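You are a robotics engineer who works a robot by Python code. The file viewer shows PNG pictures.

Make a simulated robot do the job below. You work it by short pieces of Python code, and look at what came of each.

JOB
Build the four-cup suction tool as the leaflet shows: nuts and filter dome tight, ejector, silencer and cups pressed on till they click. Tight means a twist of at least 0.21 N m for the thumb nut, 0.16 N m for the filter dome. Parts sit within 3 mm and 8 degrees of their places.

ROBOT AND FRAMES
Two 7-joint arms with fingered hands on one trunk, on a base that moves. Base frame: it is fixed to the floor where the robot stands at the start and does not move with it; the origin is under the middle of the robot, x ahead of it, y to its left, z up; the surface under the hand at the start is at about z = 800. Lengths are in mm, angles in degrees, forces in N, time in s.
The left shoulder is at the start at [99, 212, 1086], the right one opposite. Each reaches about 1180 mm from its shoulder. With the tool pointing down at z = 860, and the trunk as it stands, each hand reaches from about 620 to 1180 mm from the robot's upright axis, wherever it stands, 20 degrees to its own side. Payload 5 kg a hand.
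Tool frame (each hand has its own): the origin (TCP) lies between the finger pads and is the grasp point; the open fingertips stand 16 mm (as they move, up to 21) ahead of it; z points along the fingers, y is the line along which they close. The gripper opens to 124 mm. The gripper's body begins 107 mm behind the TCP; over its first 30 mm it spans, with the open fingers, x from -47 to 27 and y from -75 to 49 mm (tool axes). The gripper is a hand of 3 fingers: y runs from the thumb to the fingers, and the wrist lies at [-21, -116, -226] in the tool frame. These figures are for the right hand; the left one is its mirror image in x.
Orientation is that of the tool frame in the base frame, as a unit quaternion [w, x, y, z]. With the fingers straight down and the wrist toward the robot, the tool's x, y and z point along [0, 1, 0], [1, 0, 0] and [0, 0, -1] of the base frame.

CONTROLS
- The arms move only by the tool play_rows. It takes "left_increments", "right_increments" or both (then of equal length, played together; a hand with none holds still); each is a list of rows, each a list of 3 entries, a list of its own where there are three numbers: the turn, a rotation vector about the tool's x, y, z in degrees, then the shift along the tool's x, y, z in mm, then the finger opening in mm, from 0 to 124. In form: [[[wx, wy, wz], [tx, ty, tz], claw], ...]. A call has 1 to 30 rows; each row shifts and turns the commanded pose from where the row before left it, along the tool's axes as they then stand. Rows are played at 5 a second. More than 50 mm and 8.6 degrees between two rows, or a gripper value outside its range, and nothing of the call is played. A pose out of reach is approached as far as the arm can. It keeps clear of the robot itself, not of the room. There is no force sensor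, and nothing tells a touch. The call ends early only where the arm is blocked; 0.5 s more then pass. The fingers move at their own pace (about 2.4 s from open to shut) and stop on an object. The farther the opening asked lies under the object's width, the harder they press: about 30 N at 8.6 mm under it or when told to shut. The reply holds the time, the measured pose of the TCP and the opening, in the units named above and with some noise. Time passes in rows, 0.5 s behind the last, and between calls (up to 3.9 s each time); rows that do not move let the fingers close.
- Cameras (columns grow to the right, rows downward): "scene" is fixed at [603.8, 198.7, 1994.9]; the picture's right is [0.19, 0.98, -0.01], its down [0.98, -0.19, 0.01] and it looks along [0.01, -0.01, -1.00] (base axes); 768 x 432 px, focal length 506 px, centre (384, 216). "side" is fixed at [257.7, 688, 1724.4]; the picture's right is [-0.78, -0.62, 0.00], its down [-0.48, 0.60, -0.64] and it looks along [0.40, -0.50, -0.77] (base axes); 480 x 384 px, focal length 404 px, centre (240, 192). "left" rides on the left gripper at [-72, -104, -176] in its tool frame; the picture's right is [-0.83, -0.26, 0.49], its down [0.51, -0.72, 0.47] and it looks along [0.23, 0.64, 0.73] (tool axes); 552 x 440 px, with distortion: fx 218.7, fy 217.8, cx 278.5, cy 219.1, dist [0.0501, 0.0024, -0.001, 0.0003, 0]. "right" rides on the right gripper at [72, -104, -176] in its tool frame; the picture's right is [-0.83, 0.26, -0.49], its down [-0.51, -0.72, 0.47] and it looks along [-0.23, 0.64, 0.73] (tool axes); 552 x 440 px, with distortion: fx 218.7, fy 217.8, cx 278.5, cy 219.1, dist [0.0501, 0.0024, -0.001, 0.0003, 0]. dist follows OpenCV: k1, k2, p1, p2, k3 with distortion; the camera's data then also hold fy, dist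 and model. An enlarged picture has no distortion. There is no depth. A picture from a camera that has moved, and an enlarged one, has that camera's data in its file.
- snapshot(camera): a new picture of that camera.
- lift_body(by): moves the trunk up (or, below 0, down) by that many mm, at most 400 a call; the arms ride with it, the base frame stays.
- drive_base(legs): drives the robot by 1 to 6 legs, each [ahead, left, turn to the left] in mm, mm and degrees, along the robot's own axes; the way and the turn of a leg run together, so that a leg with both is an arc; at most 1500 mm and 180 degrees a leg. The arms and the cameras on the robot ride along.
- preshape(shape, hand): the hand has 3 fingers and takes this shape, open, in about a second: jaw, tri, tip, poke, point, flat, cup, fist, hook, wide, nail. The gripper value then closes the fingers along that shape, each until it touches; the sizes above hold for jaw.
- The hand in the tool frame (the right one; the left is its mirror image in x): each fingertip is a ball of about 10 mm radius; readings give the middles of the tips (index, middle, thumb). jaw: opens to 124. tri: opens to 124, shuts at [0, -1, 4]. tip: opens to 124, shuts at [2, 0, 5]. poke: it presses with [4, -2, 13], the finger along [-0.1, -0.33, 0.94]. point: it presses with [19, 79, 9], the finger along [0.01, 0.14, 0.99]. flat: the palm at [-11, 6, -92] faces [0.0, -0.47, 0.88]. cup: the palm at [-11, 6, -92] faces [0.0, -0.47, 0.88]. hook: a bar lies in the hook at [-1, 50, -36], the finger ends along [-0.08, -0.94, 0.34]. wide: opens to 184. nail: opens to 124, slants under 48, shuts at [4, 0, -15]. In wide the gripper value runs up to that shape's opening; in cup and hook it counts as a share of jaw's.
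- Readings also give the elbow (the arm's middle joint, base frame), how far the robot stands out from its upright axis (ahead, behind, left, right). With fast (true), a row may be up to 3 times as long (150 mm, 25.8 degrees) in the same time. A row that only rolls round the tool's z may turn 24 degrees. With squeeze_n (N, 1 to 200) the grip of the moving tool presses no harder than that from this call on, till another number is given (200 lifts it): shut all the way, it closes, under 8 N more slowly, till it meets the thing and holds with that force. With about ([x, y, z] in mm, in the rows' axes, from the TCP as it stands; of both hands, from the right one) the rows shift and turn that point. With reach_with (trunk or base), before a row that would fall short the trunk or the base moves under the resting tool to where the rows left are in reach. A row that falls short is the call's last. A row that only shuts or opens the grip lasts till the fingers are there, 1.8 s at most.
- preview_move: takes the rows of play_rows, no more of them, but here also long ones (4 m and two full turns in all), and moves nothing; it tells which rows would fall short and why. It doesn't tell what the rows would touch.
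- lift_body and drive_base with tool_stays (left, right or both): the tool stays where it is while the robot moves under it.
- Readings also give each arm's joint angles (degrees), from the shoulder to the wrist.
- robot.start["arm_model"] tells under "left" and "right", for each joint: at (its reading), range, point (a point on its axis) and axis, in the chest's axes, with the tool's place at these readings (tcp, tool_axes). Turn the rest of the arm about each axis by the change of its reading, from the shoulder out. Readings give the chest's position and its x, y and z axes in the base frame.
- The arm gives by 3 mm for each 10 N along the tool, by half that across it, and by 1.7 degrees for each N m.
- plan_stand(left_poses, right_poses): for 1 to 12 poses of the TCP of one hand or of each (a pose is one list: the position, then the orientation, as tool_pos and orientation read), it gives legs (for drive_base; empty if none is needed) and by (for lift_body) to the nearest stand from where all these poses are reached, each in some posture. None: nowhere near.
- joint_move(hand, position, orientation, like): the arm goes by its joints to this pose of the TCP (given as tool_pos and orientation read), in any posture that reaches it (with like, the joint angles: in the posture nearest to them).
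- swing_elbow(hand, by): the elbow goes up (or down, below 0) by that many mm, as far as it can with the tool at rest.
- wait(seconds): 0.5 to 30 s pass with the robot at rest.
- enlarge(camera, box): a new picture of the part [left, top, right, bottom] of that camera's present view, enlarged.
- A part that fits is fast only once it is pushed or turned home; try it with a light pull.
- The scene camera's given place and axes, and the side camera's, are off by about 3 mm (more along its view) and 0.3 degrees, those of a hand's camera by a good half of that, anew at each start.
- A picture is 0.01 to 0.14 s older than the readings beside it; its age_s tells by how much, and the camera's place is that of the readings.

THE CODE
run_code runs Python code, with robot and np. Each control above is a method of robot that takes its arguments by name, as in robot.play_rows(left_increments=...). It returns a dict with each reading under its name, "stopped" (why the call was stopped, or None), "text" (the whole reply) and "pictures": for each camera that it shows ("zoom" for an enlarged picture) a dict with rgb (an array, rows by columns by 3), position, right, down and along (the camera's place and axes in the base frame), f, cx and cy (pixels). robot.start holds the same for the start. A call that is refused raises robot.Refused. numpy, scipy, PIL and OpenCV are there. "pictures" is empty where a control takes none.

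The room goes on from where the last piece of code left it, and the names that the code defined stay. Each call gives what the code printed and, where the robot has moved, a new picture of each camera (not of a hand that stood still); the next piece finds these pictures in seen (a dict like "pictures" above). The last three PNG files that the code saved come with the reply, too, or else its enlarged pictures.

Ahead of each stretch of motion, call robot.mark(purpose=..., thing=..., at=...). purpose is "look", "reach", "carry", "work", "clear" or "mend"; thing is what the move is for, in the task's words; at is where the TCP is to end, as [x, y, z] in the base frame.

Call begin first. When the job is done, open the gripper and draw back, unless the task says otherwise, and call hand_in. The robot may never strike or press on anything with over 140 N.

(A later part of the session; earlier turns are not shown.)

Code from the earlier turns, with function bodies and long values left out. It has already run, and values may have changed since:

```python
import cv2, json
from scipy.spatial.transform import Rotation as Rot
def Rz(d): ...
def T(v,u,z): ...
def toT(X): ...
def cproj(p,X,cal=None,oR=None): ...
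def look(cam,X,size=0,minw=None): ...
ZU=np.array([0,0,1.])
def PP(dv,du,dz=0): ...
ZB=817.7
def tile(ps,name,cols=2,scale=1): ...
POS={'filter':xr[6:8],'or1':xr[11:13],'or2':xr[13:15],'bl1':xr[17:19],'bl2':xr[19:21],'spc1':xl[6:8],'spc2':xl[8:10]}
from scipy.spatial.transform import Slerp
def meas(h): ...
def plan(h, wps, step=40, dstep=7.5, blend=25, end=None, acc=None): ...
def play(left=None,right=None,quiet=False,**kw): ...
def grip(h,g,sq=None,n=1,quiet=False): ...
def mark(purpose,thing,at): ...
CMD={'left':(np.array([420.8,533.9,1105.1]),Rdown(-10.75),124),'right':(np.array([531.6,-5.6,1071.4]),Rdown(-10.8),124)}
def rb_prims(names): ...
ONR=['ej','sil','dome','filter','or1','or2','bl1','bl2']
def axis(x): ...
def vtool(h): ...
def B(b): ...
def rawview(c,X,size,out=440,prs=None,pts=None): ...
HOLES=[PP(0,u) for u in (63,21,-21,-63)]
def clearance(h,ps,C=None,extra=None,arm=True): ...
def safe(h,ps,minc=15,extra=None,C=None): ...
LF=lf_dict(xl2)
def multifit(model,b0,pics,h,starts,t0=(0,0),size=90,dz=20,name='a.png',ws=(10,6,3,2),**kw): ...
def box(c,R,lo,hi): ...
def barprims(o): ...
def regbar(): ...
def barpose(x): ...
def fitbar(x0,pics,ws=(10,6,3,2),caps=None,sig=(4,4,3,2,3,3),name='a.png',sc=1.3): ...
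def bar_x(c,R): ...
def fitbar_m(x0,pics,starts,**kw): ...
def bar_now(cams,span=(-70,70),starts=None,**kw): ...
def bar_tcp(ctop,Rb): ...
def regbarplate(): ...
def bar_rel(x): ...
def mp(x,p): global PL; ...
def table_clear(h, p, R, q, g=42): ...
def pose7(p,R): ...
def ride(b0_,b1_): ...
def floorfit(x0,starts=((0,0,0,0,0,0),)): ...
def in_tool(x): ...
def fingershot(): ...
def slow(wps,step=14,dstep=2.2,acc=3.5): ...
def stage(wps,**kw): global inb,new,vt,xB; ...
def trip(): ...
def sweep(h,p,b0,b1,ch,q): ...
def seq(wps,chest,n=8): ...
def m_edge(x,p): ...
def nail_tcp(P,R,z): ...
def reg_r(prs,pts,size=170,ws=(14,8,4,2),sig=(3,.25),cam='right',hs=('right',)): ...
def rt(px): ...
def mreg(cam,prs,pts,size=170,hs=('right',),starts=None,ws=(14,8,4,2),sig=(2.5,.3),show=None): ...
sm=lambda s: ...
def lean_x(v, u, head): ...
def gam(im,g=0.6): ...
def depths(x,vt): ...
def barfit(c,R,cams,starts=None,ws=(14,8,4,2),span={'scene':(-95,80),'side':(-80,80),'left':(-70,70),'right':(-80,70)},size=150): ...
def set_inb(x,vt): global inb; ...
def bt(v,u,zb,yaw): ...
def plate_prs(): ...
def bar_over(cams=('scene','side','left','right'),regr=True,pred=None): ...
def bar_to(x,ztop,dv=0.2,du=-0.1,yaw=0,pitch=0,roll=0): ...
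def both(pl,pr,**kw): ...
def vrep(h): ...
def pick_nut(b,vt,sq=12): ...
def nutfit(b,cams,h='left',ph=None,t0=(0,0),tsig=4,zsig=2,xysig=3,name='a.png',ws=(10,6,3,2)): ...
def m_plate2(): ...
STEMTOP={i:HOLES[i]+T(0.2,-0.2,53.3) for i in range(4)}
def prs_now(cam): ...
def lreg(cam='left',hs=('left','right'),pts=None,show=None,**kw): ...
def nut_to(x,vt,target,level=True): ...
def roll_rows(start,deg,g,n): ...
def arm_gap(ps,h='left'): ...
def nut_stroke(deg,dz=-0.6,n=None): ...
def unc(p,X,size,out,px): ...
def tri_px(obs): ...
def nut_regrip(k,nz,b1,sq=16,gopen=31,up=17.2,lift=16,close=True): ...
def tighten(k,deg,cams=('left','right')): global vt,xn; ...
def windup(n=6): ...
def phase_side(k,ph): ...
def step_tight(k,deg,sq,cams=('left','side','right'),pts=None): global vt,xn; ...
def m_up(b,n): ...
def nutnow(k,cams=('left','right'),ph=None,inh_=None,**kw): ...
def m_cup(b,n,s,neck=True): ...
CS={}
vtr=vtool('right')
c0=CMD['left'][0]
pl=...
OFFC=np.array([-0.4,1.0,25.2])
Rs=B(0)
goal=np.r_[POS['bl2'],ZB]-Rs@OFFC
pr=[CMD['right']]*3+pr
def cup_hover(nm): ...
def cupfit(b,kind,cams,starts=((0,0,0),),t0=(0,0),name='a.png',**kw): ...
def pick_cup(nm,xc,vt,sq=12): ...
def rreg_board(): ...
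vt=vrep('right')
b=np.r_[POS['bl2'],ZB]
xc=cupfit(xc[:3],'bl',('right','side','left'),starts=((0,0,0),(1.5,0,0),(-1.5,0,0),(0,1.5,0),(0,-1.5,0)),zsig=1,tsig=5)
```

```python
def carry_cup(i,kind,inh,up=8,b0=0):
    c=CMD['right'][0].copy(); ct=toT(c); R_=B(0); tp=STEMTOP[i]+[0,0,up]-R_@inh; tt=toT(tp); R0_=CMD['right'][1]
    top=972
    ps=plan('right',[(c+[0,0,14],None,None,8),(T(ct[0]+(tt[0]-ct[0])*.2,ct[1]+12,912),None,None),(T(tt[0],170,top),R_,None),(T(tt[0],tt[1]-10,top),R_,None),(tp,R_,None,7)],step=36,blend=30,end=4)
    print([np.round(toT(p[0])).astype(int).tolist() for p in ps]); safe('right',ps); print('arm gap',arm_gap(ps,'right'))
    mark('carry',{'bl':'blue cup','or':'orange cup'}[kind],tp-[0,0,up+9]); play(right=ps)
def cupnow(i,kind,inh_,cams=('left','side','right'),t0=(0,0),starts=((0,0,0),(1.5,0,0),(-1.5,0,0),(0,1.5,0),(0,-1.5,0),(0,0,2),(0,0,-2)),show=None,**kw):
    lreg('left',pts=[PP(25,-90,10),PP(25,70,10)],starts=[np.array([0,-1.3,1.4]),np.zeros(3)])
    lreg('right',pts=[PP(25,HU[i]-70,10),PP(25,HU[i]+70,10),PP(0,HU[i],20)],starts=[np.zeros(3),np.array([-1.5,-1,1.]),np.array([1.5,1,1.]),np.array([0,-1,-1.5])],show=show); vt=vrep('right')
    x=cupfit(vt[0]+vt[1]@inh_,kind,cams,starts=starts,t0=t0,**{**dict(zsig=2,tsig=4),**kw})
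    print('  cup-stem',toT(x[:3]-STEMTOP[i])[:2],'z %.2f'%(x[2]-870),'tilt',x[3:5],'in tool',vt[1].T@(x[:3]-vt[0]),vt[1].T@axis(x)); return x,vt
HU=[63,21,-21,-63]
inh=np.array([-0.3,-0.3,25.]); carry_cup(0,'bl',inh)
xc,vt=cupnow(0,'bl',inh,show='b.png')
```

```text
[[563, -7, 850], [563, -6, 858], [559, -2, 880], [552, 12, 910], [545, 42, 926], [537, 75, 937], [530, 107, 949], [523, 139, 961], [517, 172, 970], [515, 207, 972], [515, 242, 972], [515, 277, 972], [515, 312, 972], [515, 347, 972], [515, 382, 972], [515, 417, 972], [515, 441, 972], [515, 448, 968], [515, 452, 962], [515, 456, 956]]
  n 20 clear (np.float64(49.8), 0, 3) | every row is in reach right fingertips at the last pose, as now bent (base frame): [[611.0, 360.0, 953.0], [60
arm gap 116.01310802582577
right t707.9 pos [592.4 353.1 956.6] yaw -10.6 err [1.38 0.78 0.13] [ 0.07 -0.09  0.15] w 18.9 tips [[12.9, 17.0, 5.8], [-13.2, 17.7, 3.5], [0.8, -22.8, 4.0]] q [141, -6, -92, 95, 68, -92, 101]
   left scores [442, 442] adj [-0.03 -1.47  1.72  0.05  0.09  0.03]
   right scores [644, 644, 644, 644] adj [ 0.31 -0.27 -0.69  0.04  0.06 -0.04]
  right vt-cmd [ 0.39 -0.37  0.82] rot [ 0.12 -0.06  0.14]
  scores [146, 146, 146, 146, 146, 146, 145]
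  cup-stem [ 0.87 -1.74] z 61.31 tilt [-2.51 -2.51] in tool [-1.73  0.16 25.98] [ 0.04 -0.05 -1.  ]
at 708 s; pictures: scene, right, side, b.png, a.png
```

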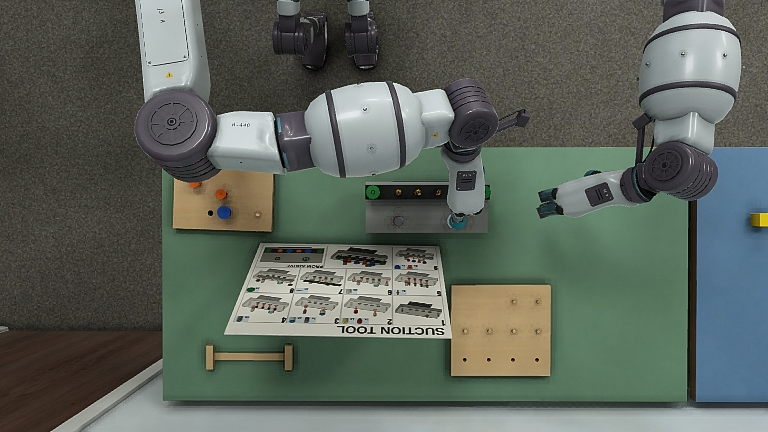

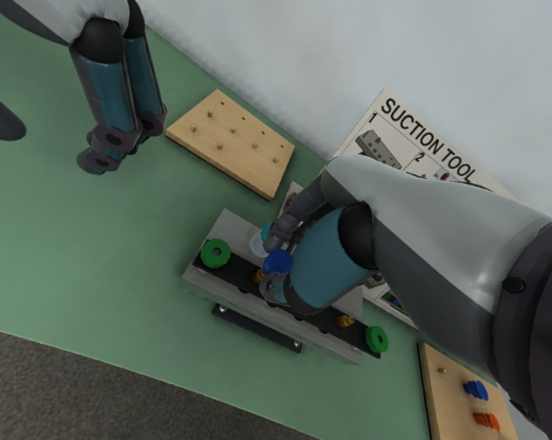

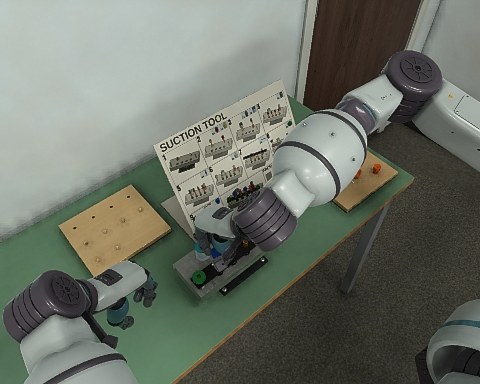

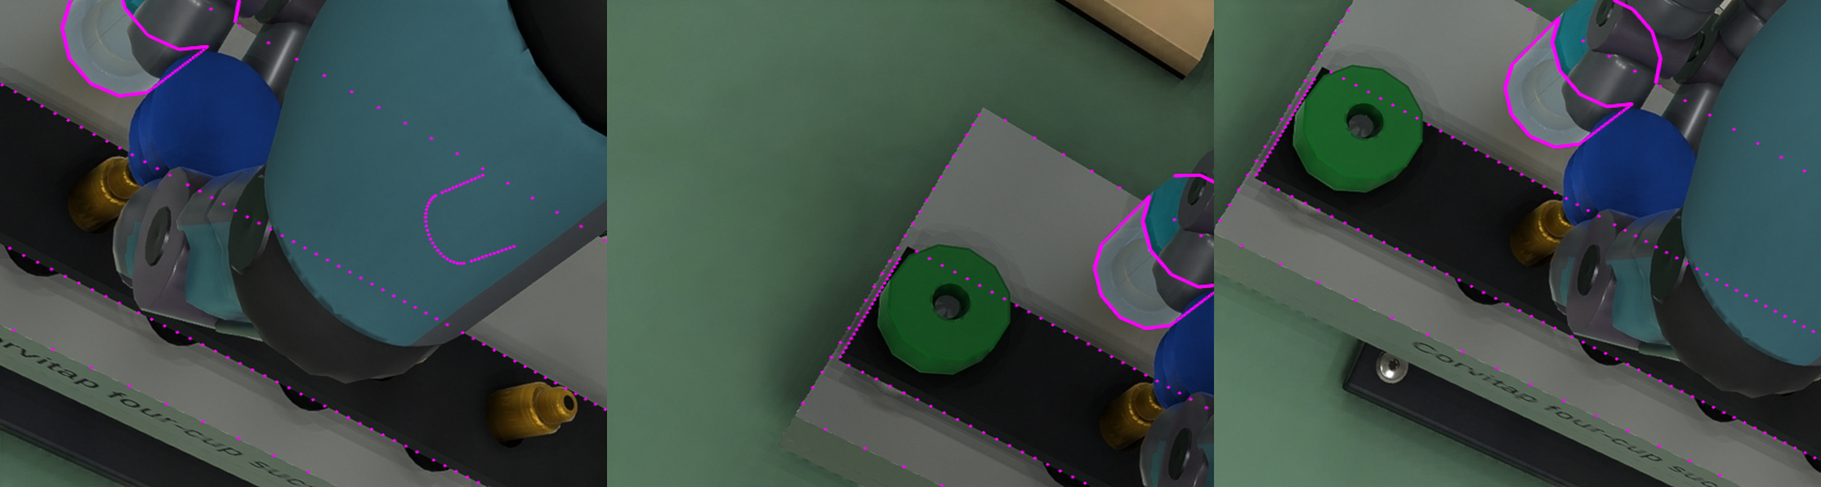

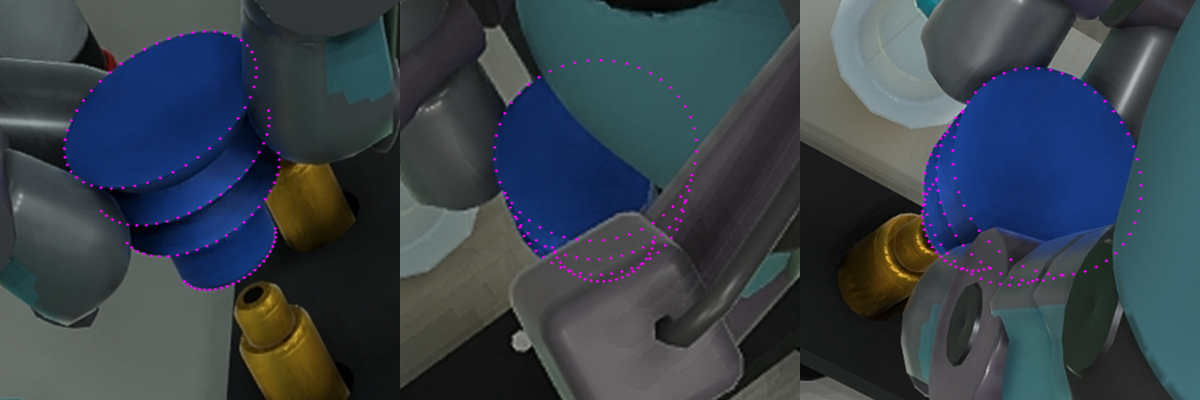

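```python
def cup_to(x,target,level=1.0):
    c0,R0_,g0=CMD['right']; Q=Rot.from_rotvec(level*np.cross(axis(x),ZU)).as_matrix(); return np.asarray(target)+Q@(c0-x[:3]),Q@R0_
def cup_move(x,target,prof,level=1.0,**kw):
    p1,R1=cup_to(x,target,level); c0,R0_,g0=CMD['right']; sl=Slerp([0,1],Rot.from_matrix([R0_,R1]))
    return play(right=[(c0+np.r_[(p1-c0)[:2]*a,(p1-c0)[2]*s],sl(a).as_matrix(),g0) for a,s in prof],**kw)
inh=vt[1].T@(xc[:3]-vt[0])
cup_move(xc,STEMTOP[0]+[0,0,1.8],((.4,.15),(.8,.42),(1,.7),(1,.9),(1,1)))
xc,vt=cupnow(0,'bl',inh)
```

```text
right t709.1 pos [592.3 354.  951.6] yaw -10.4 err [0.71 0.91 1.11] [ 0.09 -0.07  0.22] w 19.0 tips [[12.9, 17.0, 5.8], [-13.2, 17.7, 3.5], [0.8, -22.8, 4.0]] q [140, -5, -91, 95, 69, -90, 101]
   left scores [438, 438] adj [ 0.04 -1.58  1.61  0.05  0.08  0.02]
   right scores [560, 559, 559, 559] adj [-0.88  0.16  0.21 -0.01  0.02 -0.04]
  right vt-cmd [ 0.44 -0.76  1.59] rot [ 0.05 -0.08  0.13]
  scores [159, 158, 158, 158, 158, 158, 158]
  cup-stem [ 0.11 -0.33] z 56.28 tilt [-0.11 -0.44] in tool [-1.66  0.24 25.78] [ 0.04 -0.06 -1.  ]
at 709 s; pictures: scene, right, side, a.png
```

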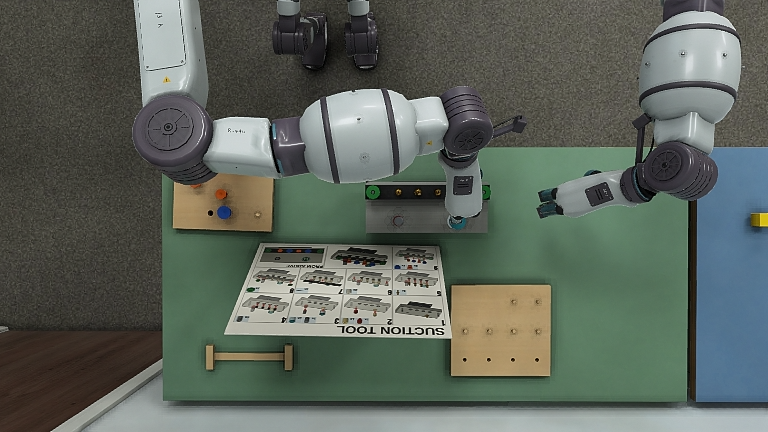

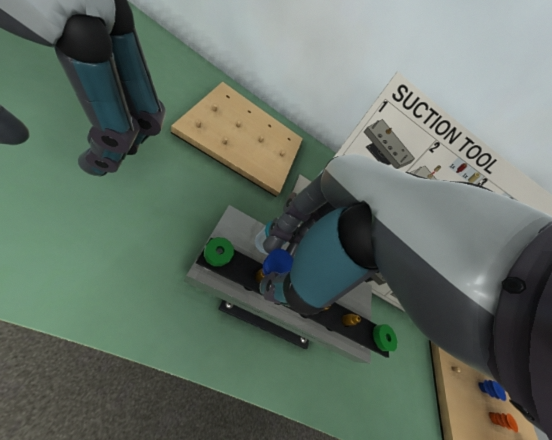

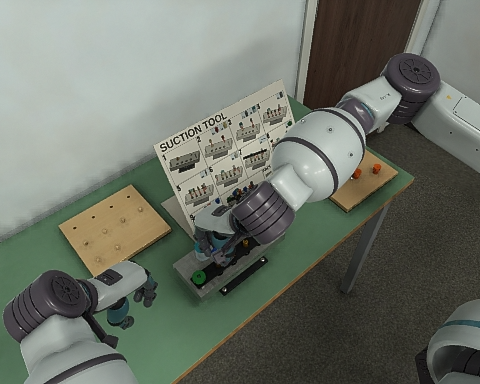

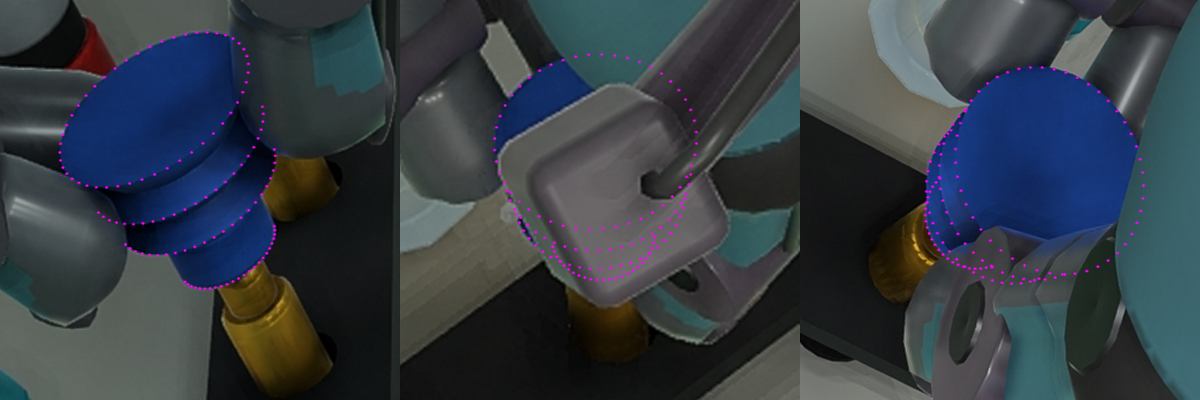

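```python
inh=vt[1].T@(xc[:3]-vt[0])
mark('work','blue cup',CMD['right'][0]-[0,0,12])
cup_move(xc,np.r_[STEMTOP[0][:2],870+44.5],[(1,s) for s in (.08,.19,.31,.44,.57,.7,.82,.92,1)],level=0.5,squeeze_n=22)
xc,vt=cupnow(0,'bl',inh,cams=('left','right'))
def stemshot(i,name='b.png'): tile([gam(rawview(c,HOLES[i]+[0,0,z],s,560),.7) for c,z,s in (('left',42,60),('side',25,70),('right',25,70))],name,cols=3)
stemshot(0)
```

```text
right t711.0 pos [592.8 353.1 941.6] yaw -10.5 err [ 1.16 -0.31  2.89] [ 0.01 -0.45  0.14] w 17.8 tips [[12.7, 16.9, 5.5], [-13.6, 17.3, 4.6], [0.1, -21.7, 3.1]] q [139, -5, -92, 95, 69, -90, 101]
   left scores [436, 436] adj [-0.03 -1.56  1.67  0.05  0.09  0.01]
   right scores [483, 481, 481, 480] adj [-0.87  0.58  0.01  0.03  0.01 -0.06]
  right vt-cmd [ 1.16 -1.    3.33] rot [-0.04 -0.4   0.1 ]
  scores [133, 133, 133, 133, 133, 133, 132]
  cup-stem [0.47 0.12] z 47.03 tilt [0.42 0.93] in tool [-1.25 -0.18 25.02] [ 0.03 -0.03 -1.  ]
at 711 s; pictures: scene, right, side, a.png, b.png
```

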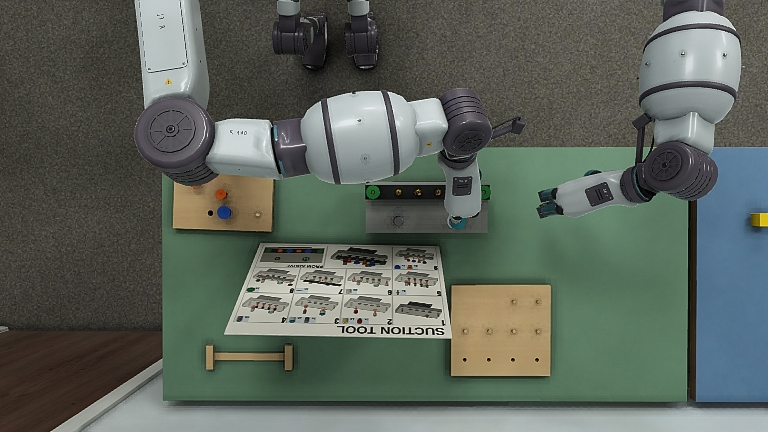

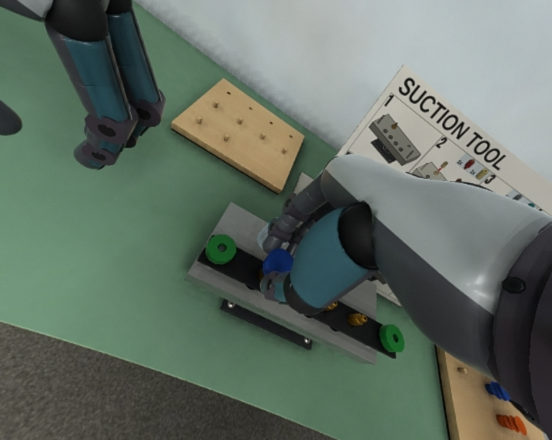

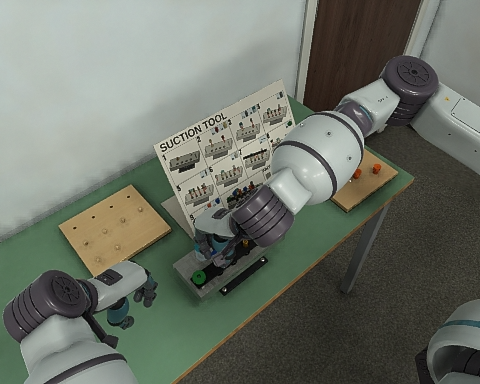

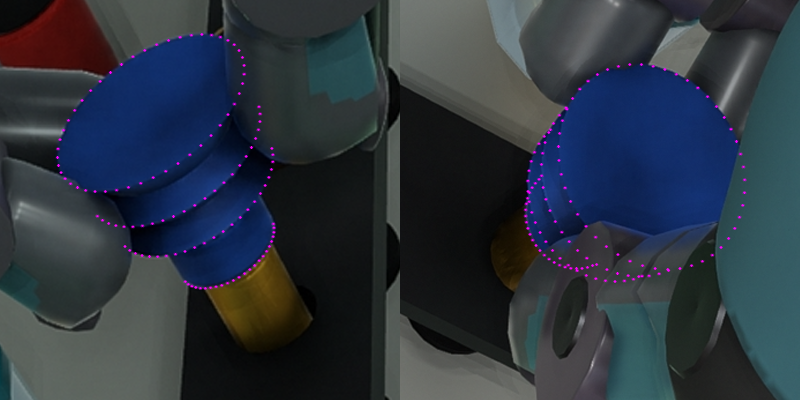

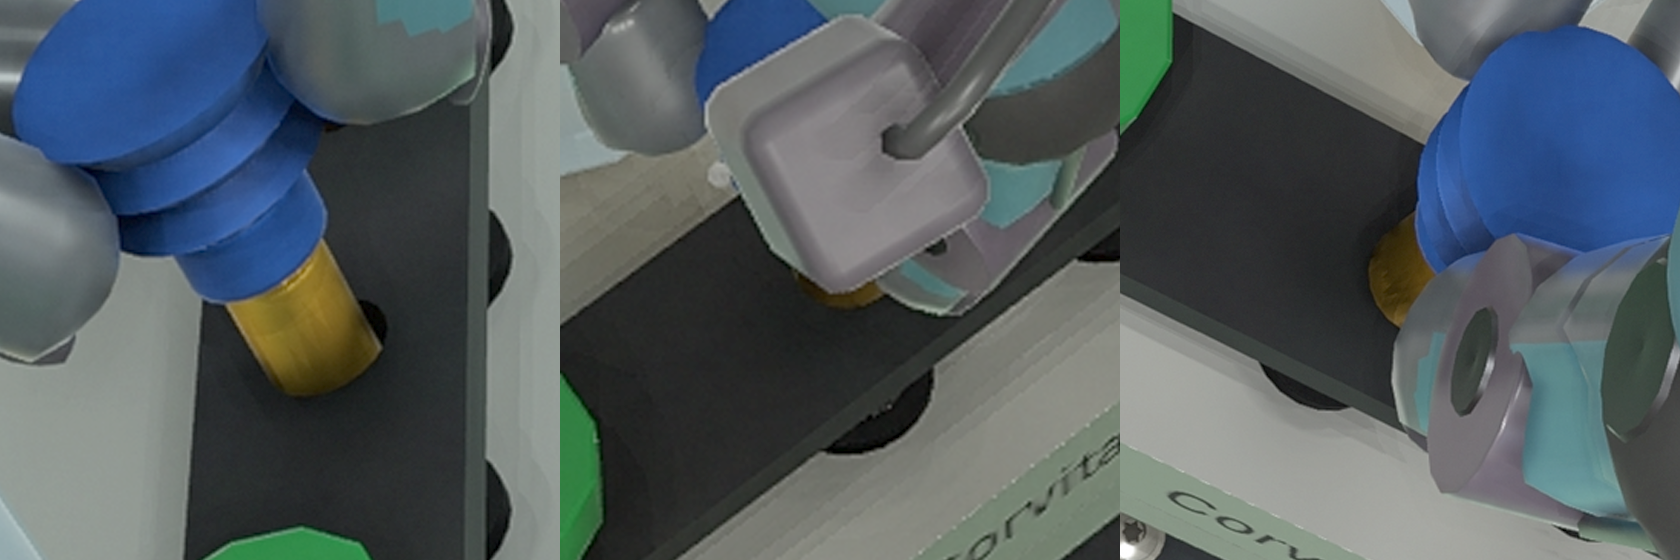

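```python
inh=vt[1].T@(xc[:3]-vt[0]); c0,R0_,g0=CMD['right']; E0=1.3; d=-T(0.4,0,0)
play(right=[(c0+d*min(1,s/3)-[0,0,s],R0_,g0) for s in (0,0,.8,2,3.3,4.6,5.9,7,7.8)],squeeze_n=36)
xc,vt=cupnow(0,'bl',inh-[0,0,1],cams=('left','right')); print('force ~',((vt[0]-CMD['right'][0])[2]-E0)/.3); stemshot(0)
```

```text
right t713.0 pos [592.1 353.1 940.3] yaw -10.5 err [ 0.85 -0.38  9.39] [ 0.07 -0.7   0.14] w 16.7 tips [[12.5, 15.5, 4.7], [-14.4, 15.3, 4.7], [0.1, -21.7, 3.1]] q [139, -5, -92, 95, 68, -90, 101]
   left scores [424, 424] adj [ 0.86 -3.17  0.05  0.02  0.04 -0.06]
   right scores [432, 431, 431, 429] adj [-0.95 -0.66 -0.13  0.05 -0.05 -0.02]
  right vt-cmd [ 0.88 -0.82  9.7 ] rot [ 0.14 -0.54  0.15]
  scores [124, 123, 123, 123, 123, 123, 123]
  cup-stem [ 0.15 -0.29] z 45.69 tilt [0.37 0.1 ] in tool [-1.94  0.12 24.89] [ 0.03 -0.04 -1.  ]
force ~ 27.991503969882615
at 713 s; pictures: scene, side, a.png, b.png
```

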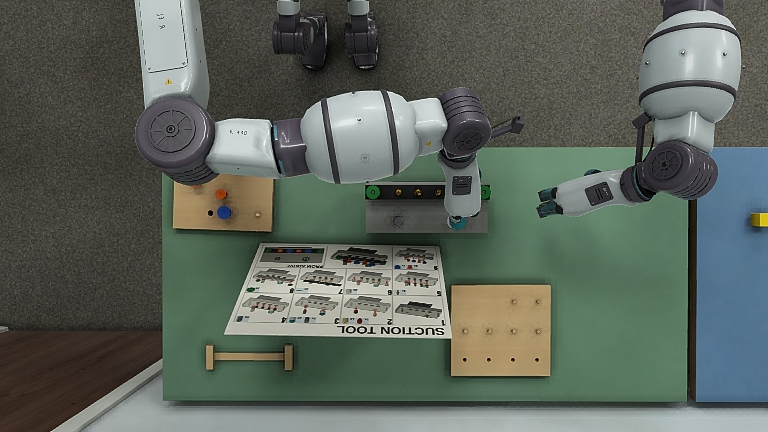

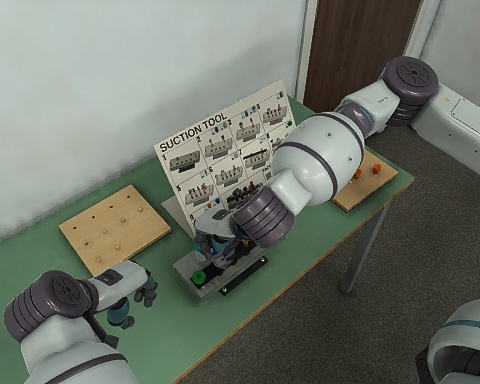

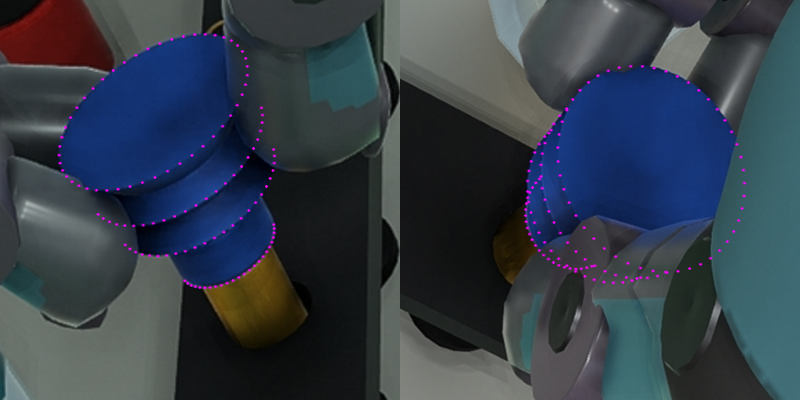

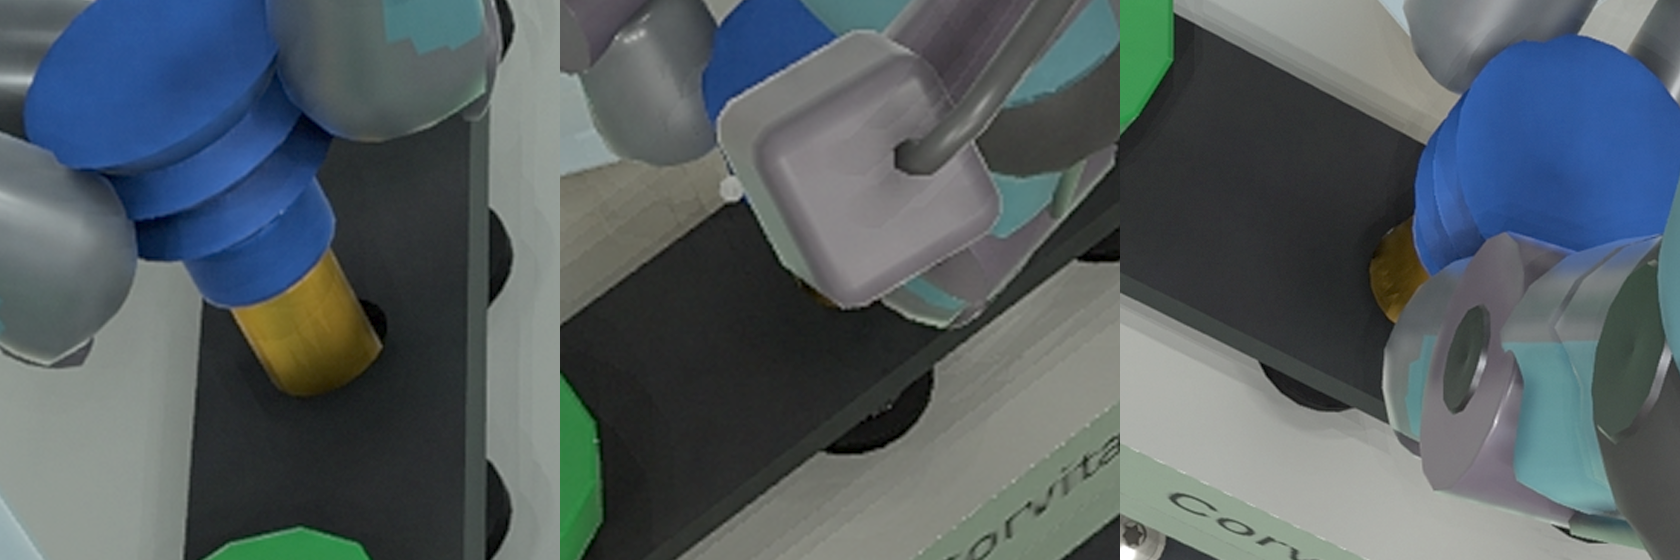

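```python
inh=vt[1].T@(xc[:3]-vt[0]); c0,R0_,g0=CMD['right']
play(right=[(c0-[0,0,s],R0_,g0) for s in (.8,1.8,2.8,3.6)],squeeze_n=40)
xc,vt=cupnow(0,'bl',inh,cams=('left','right')); print('force ~',((vt[0]-CMD['right'][0])[2]-E0)/.3); stemshot(0)
```

```text
right t714.1 pos [592.5 352.2 938.7] yaw -10.6 err [ 1.25 -1.28 11.39] [ 0.23 -0.71  0.04] w 16.9 tips [[12.5, 15.5, 4.7], [-14.4, 15.3, 4.7], [0.1, -21.7, 3.1]] q [139, -5, -92, 95, 68, -90, 101]
   left scores [425, 425] adj [ 0.75 -2.91  1.76 -0.03  0.08  0.05]
   right scores [432, 432, 432, 432] adj [-1.73 -0.16 -1.08  0.09  0.06  0.03]
  right vt-cmd [ 1.25 -0.77 12.08] rot [ 0.31 -0.72  0.11]
  scores [127, 127, 127, 127, 127, 127, 127]
  cup-stem [ 0.1  -0.13] z 45.71 tilt [0.19 0.07] in tool [-1.85 -0.41 23.66] [ 0.04 -0.04 -1.  ]
force ~ 35.94485537731301
at 714 s; pictures: scene, side, a.png, b.png
```

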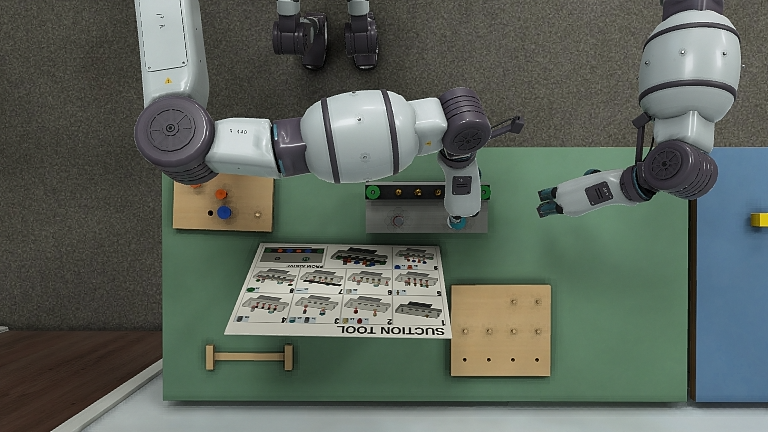

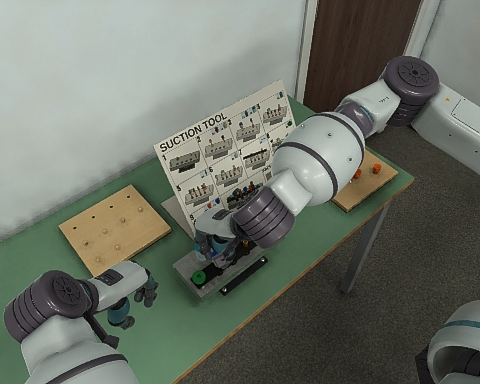

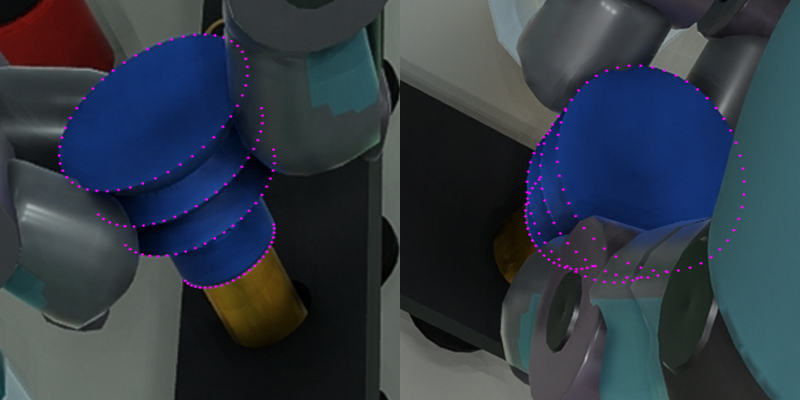

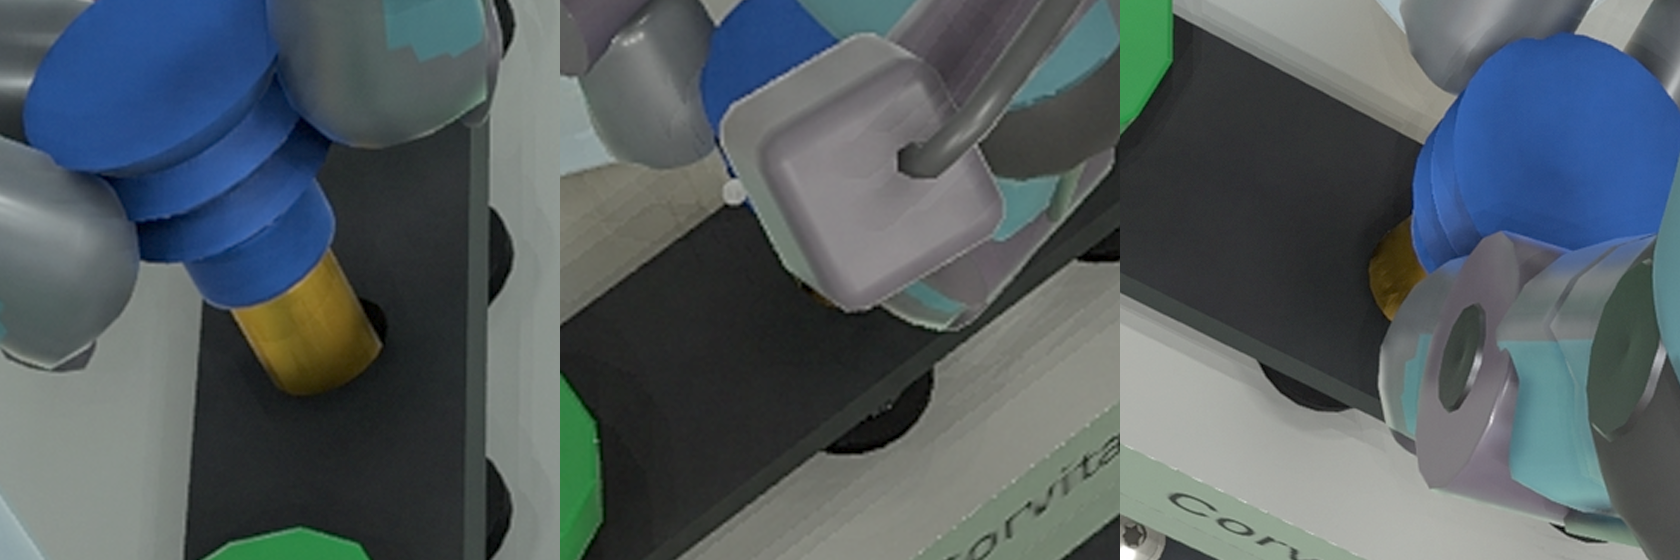

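```python
def cup_pull(i,kind,xc,vt,pull=2.6,sq=25):
    inh=vt[1].T@(xc[:3]-vt[0]); c0,R0_,g0=CMD['right']; dz=(vt[0]-c0)[2]-E0+pull; print('raise',dz)
    play(right=[(c0+[0,0,dz*s],R0_,g0) for s in (.15,.38,.6,.76,.88,.96,1,1)],squeeze_n=sq)
    x,vt=cupnow(i,kind,inh+[0,0,1],cams=('left','right')); print('force ~',((vt[0]-CMD['right'][0])[2]-E0)/.3); return x,vt
xc,vt=cup_pull(0,'bl',xc,vt)
```

```text
raise 13.383456613193902
right t715.8 pos [595.1 352.6 941.7] yaw -10.5 err [ 3.85 -0.88  1.01] [ 0.01 -0.45  0.14] w 15.2 tips [[12.8, 15.5, 4.9], [-13.6, 16.6, 5.4], [0.1, -21.7, 3.1]] q [139, -5, -92, 95, 69, -90, 101]
   left scores [429, 429] adj [ 0.33 -2.27  0.76  0.04 -0.   -0.02]
   right scores [469, 469, 468, 466] adj [-1.11  0.3   0.08  0.05  0.07 -0.04]
  right vt-cmd [ 1.36 -0.98  0.73] rot [-0.16 -0.43  0.13]
  scores [129, 129, 129, 129, 129, 129, 129]
  cup-stem [0.26 0.63] z 46.64 tilt [0.42 0.58] in tool [-0.71 -0.23 24.82] [ 0.03 -0.04 -1.  ]
force ~ -1.900099418053439
at 716 s; pictures: scene, side, a.png
```

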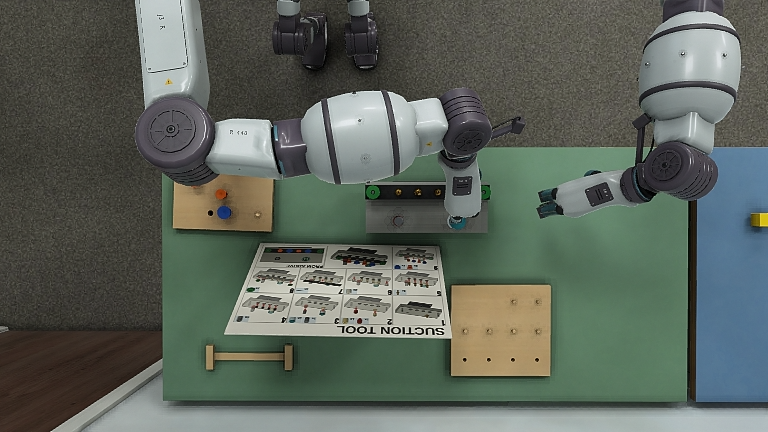

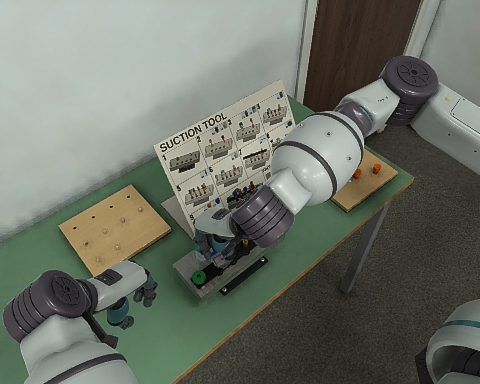

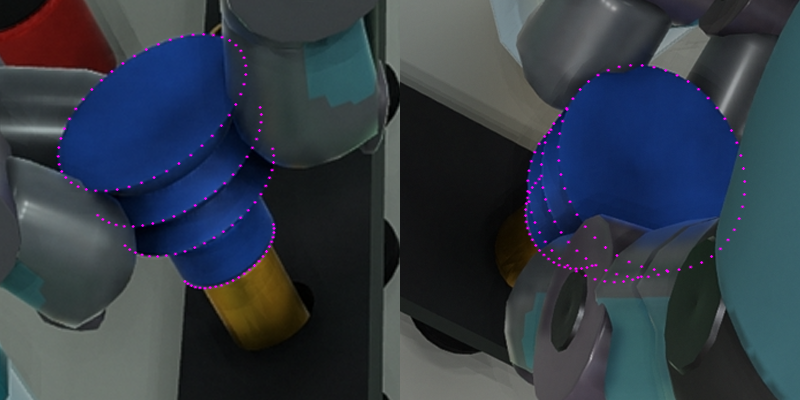

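```python
inh=vt[1].T@(xc[:3]-vt[0]); c0,R0_,g0=CMD['right']
play(right=[(c0+[0,0,s],R0_,g0) for s in (.7,1.5,2.1,2.1)])
xc,vt=cupnow(0,'bl',inh,cams=('left','right')); print('force ~',((vt[0]-CMD['right'][0])[2]-E0)/.3); stemshot(0)
```

```text
right t716.8 pos [592.8 353.1 944.7] yaw -10.5 err [ 1.55 -0.38  1.91] [ 0.01 -0.45  0.14] w 15.1 tips [[14.7, 15.2, 5.0], [-13.6, 16.6, 5.4], [0.1, -21.7, 3.1]] q [139, -5, -92, 95, 69, -90, 101]
   left scores [438, 438] adj [ 0.42 -2.29  0.73  0.03 -0.   -0.03]
   right scores [484, 484, 484, 483] adj [-0.25 -0.52  1.1  -0.03 -0.05  0.03]
  right vt-cmd [ 0.97 -1.02  2.79] rot [-0.03 -0.42  0.15]
  scores [126, 126, 125, 125, 125, 125, 125]
  cup-stem [-0.07  0.68] z 50.38 tilt [0.99 1.  ] in tool [-0.69 -0.14 25.23] [ 0.02 -0.03 -1.  ]
force ~ 4.961851395513425
at 717 s; pictures: scene, right, side, a.png, b.png
```

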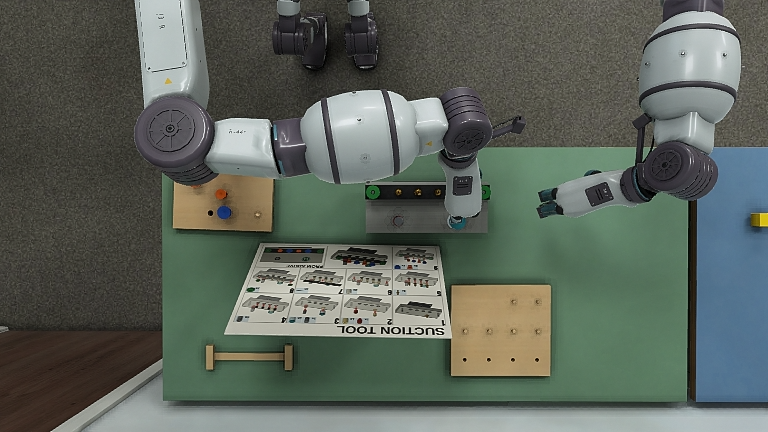

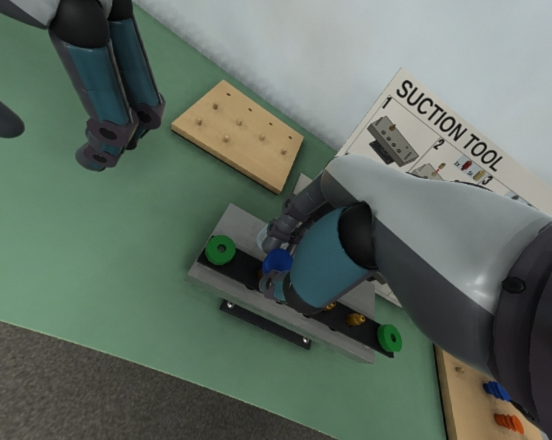

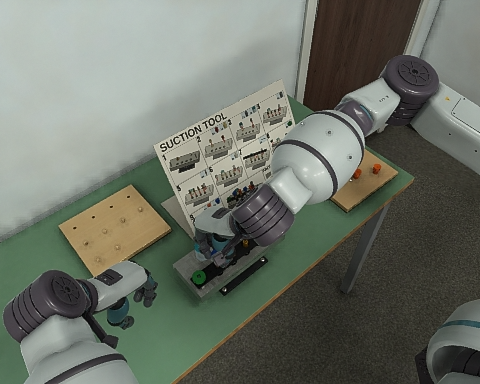

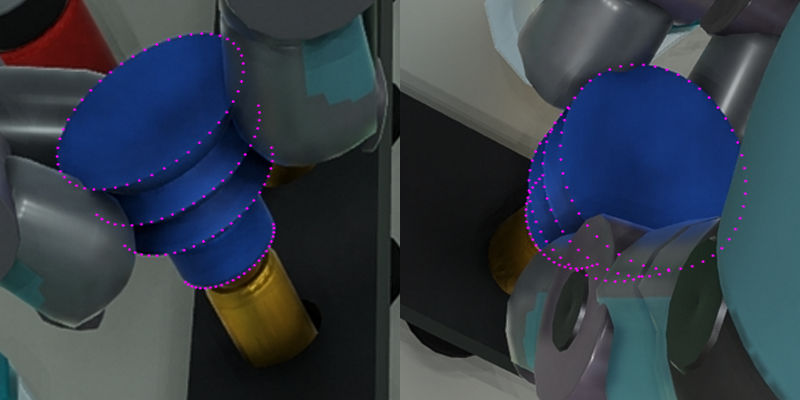

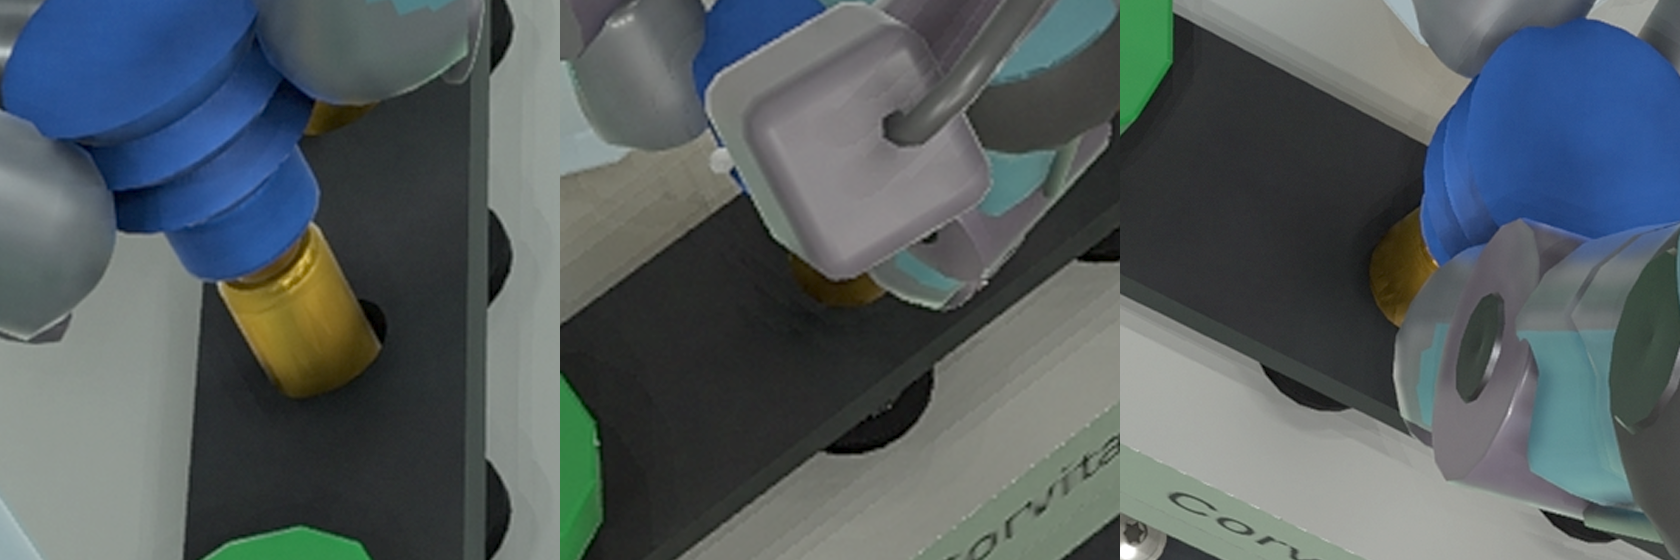

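```python
print(np.array([toT(c) for c in LF]) if not isinstance(LF,dict) else LF)
C=np.array(LF); 
def lfpt(a,b):
    # a: 0 left..1 right along the bottom edge, b: 0 bottom..1 top
    t=toT(C); bot=C[np.argsort(t[:,2])[:2]]; top=C[np.argsort(t[:,2])[2:]]
    bl,br=bot[np.argsort(-toT(bot)[:,1])]; tl,tr=top[np.argsort(-toT(top)[:,1])]
    return (1-b)*((1-a)*bl+a*br)+b*((1-a)*tl+a*tr)
def lfview(cam,a0,a1,b0,b1,W=1100):
    X=lfpt((a0+a1)/2,(b0+b1)/2); w=np.linalg.norm(lfpt(a1,b0)-lfpt(a0,b0)); h=np.linalg.norm(lfpt(a0,b1)-lfpt(a0,b0)); p=look(cam,X,max(w,h)*1.05); H=int(W*h/w)
    src=cproj(p,np.array([lfpt(a0,b1),lfpt(a1,b1),lfpt(a1,b0),lfpt(a0,b0)])).astype(np.float32)
    M=cv2.getPerspectiveTransform(src,np.float32([[0,0],[W,0],[W,H],[0,H]])); return cv2.warpPerspective(np.asarray(p['rgb']).astype(np.uint8),M,(W,H),flags=cv2.INTER_CUBIC)
tile([lfview(c,0,0.72,0,0.32,900) for c in ('left','scene','side','right')],'a.png',cols=2)
```

```text
{'BR': array([630.38,   7.23, 805.3 ]), 'BL': array([637.73, 427.77, 805.3 ]), 'TL': array([ 789.92,  425.1 , 1065.11]), 'TR': array([ 782.57,    4.57, 1065.11])}
Traceback (most recent call last):
  File "code291", line 12, in <module>
    tile([lfview(c,0,0.72,0,0.32,900) for c in ('left','scene','side','right')],'a.png',cols=2)
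          ~~~~~~^^^^^^^^^^^^^^^^^^^^^
  File "code291", line 9, in lfview
    X=lfpt((a0+a1)/2,(b0+b1)/2); w=np.linalg.norm(lfpt(a1,b0)-lfpt(a0,b0)); h=np.linalg.norm(lfpt(a0,b1)-lfpt(a0,b0)); p=look(cam,X,max(w,h)*1.05); H=int(W*h/w)
  File "code291", line 5, in lfpt
    t=toT(C); bot=C[np.argsort(t[:,2])[:2]]; top=C[np.argsort(t[:,2])[2:]]
  File "code7", line 5, in toT
    def toT(X): return np.asarray(X)@Rz(TH)
                       ~~~~~~~~~~~~~^~~~~~~
ValueError: matmul: Input operand 0 does not have enough dimensions (has 0, gufunc core with signature (n?,k),(k,m?)->(n?,m?) requires 1)
at 717 s; pictures: none, as the robot has not moved
```

```python
LW_={k:T(*v) for k,v in LF.items()}
def lfpt(a,b): return (1-b)*((1-a)*LW_['BL']+a*LW_['BR'])+b*((1-a)*LW_['TL']+a*LW_['TR'])
tile([lfview(c,0,0.72,0,0.32,900) for c in ('left','scene','side','right')],'a.png',cols=2)
```

```text
at 717 s; pictures: a.png
```

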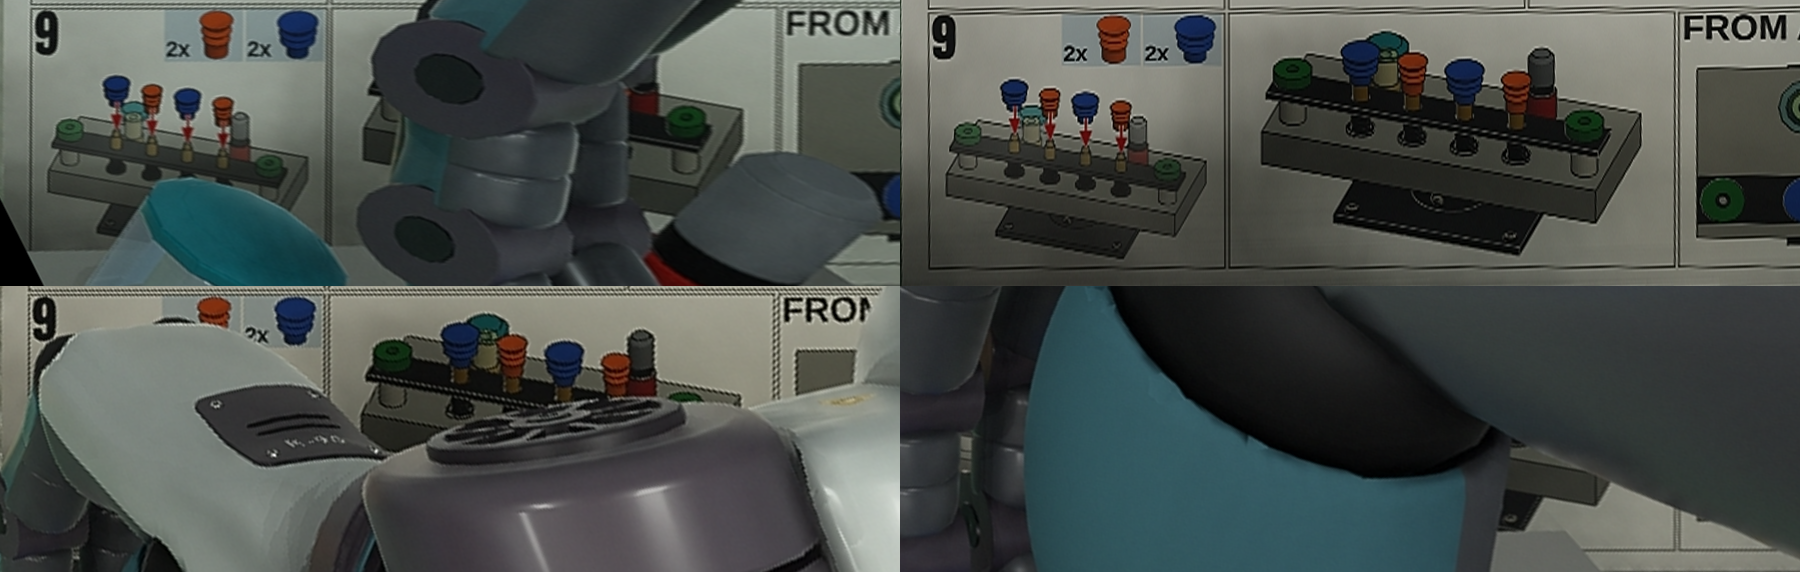

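```python
def lfview2(cam,a0,a1,b0,b1,W=1700,n=3):
    X=lfpt((a0+a1)/2,(b0+b1)/2); w=np.linalg.norm(lfpt(a1,b0)-lfpt(a0,b0)); h=np.linalg.norm(lfpt(a0,b1)-lfpt(a0,b0)); H=int(W*h/w); acc=0
    for i in range(n):
        p=look(cam,X+np.array([.37,.21,0])*i*3,150); src=cproj(p,np.array([lfpt(a0,b1),lfpt(a1,b1),lfpt(a1,b0),lfpt(a0,b0)])).astype(np.float32)
        M=cv2.getPerspectiveTransform(src,np.float32([[0,0],[W,0],[W,H],[0,H]])); acc=acc+cv2.warpPerspective(np.asarray(p['rgb']).astype(np.float32),M,(W,H),flags=cv2.INTER_CUBIC)
    return np.clip(acc/n,0,255).astype(np.uint8)
FIN=lfview2('scene',0.275,0.605,0.04,0.31); print(FIN.shape); tile([gam(np.clip(FIN*1.5,0,255),.7)],'a.png',cols=1)
```

```text
(995, 1700, 3)
at 717 s; pictures: a.png
```

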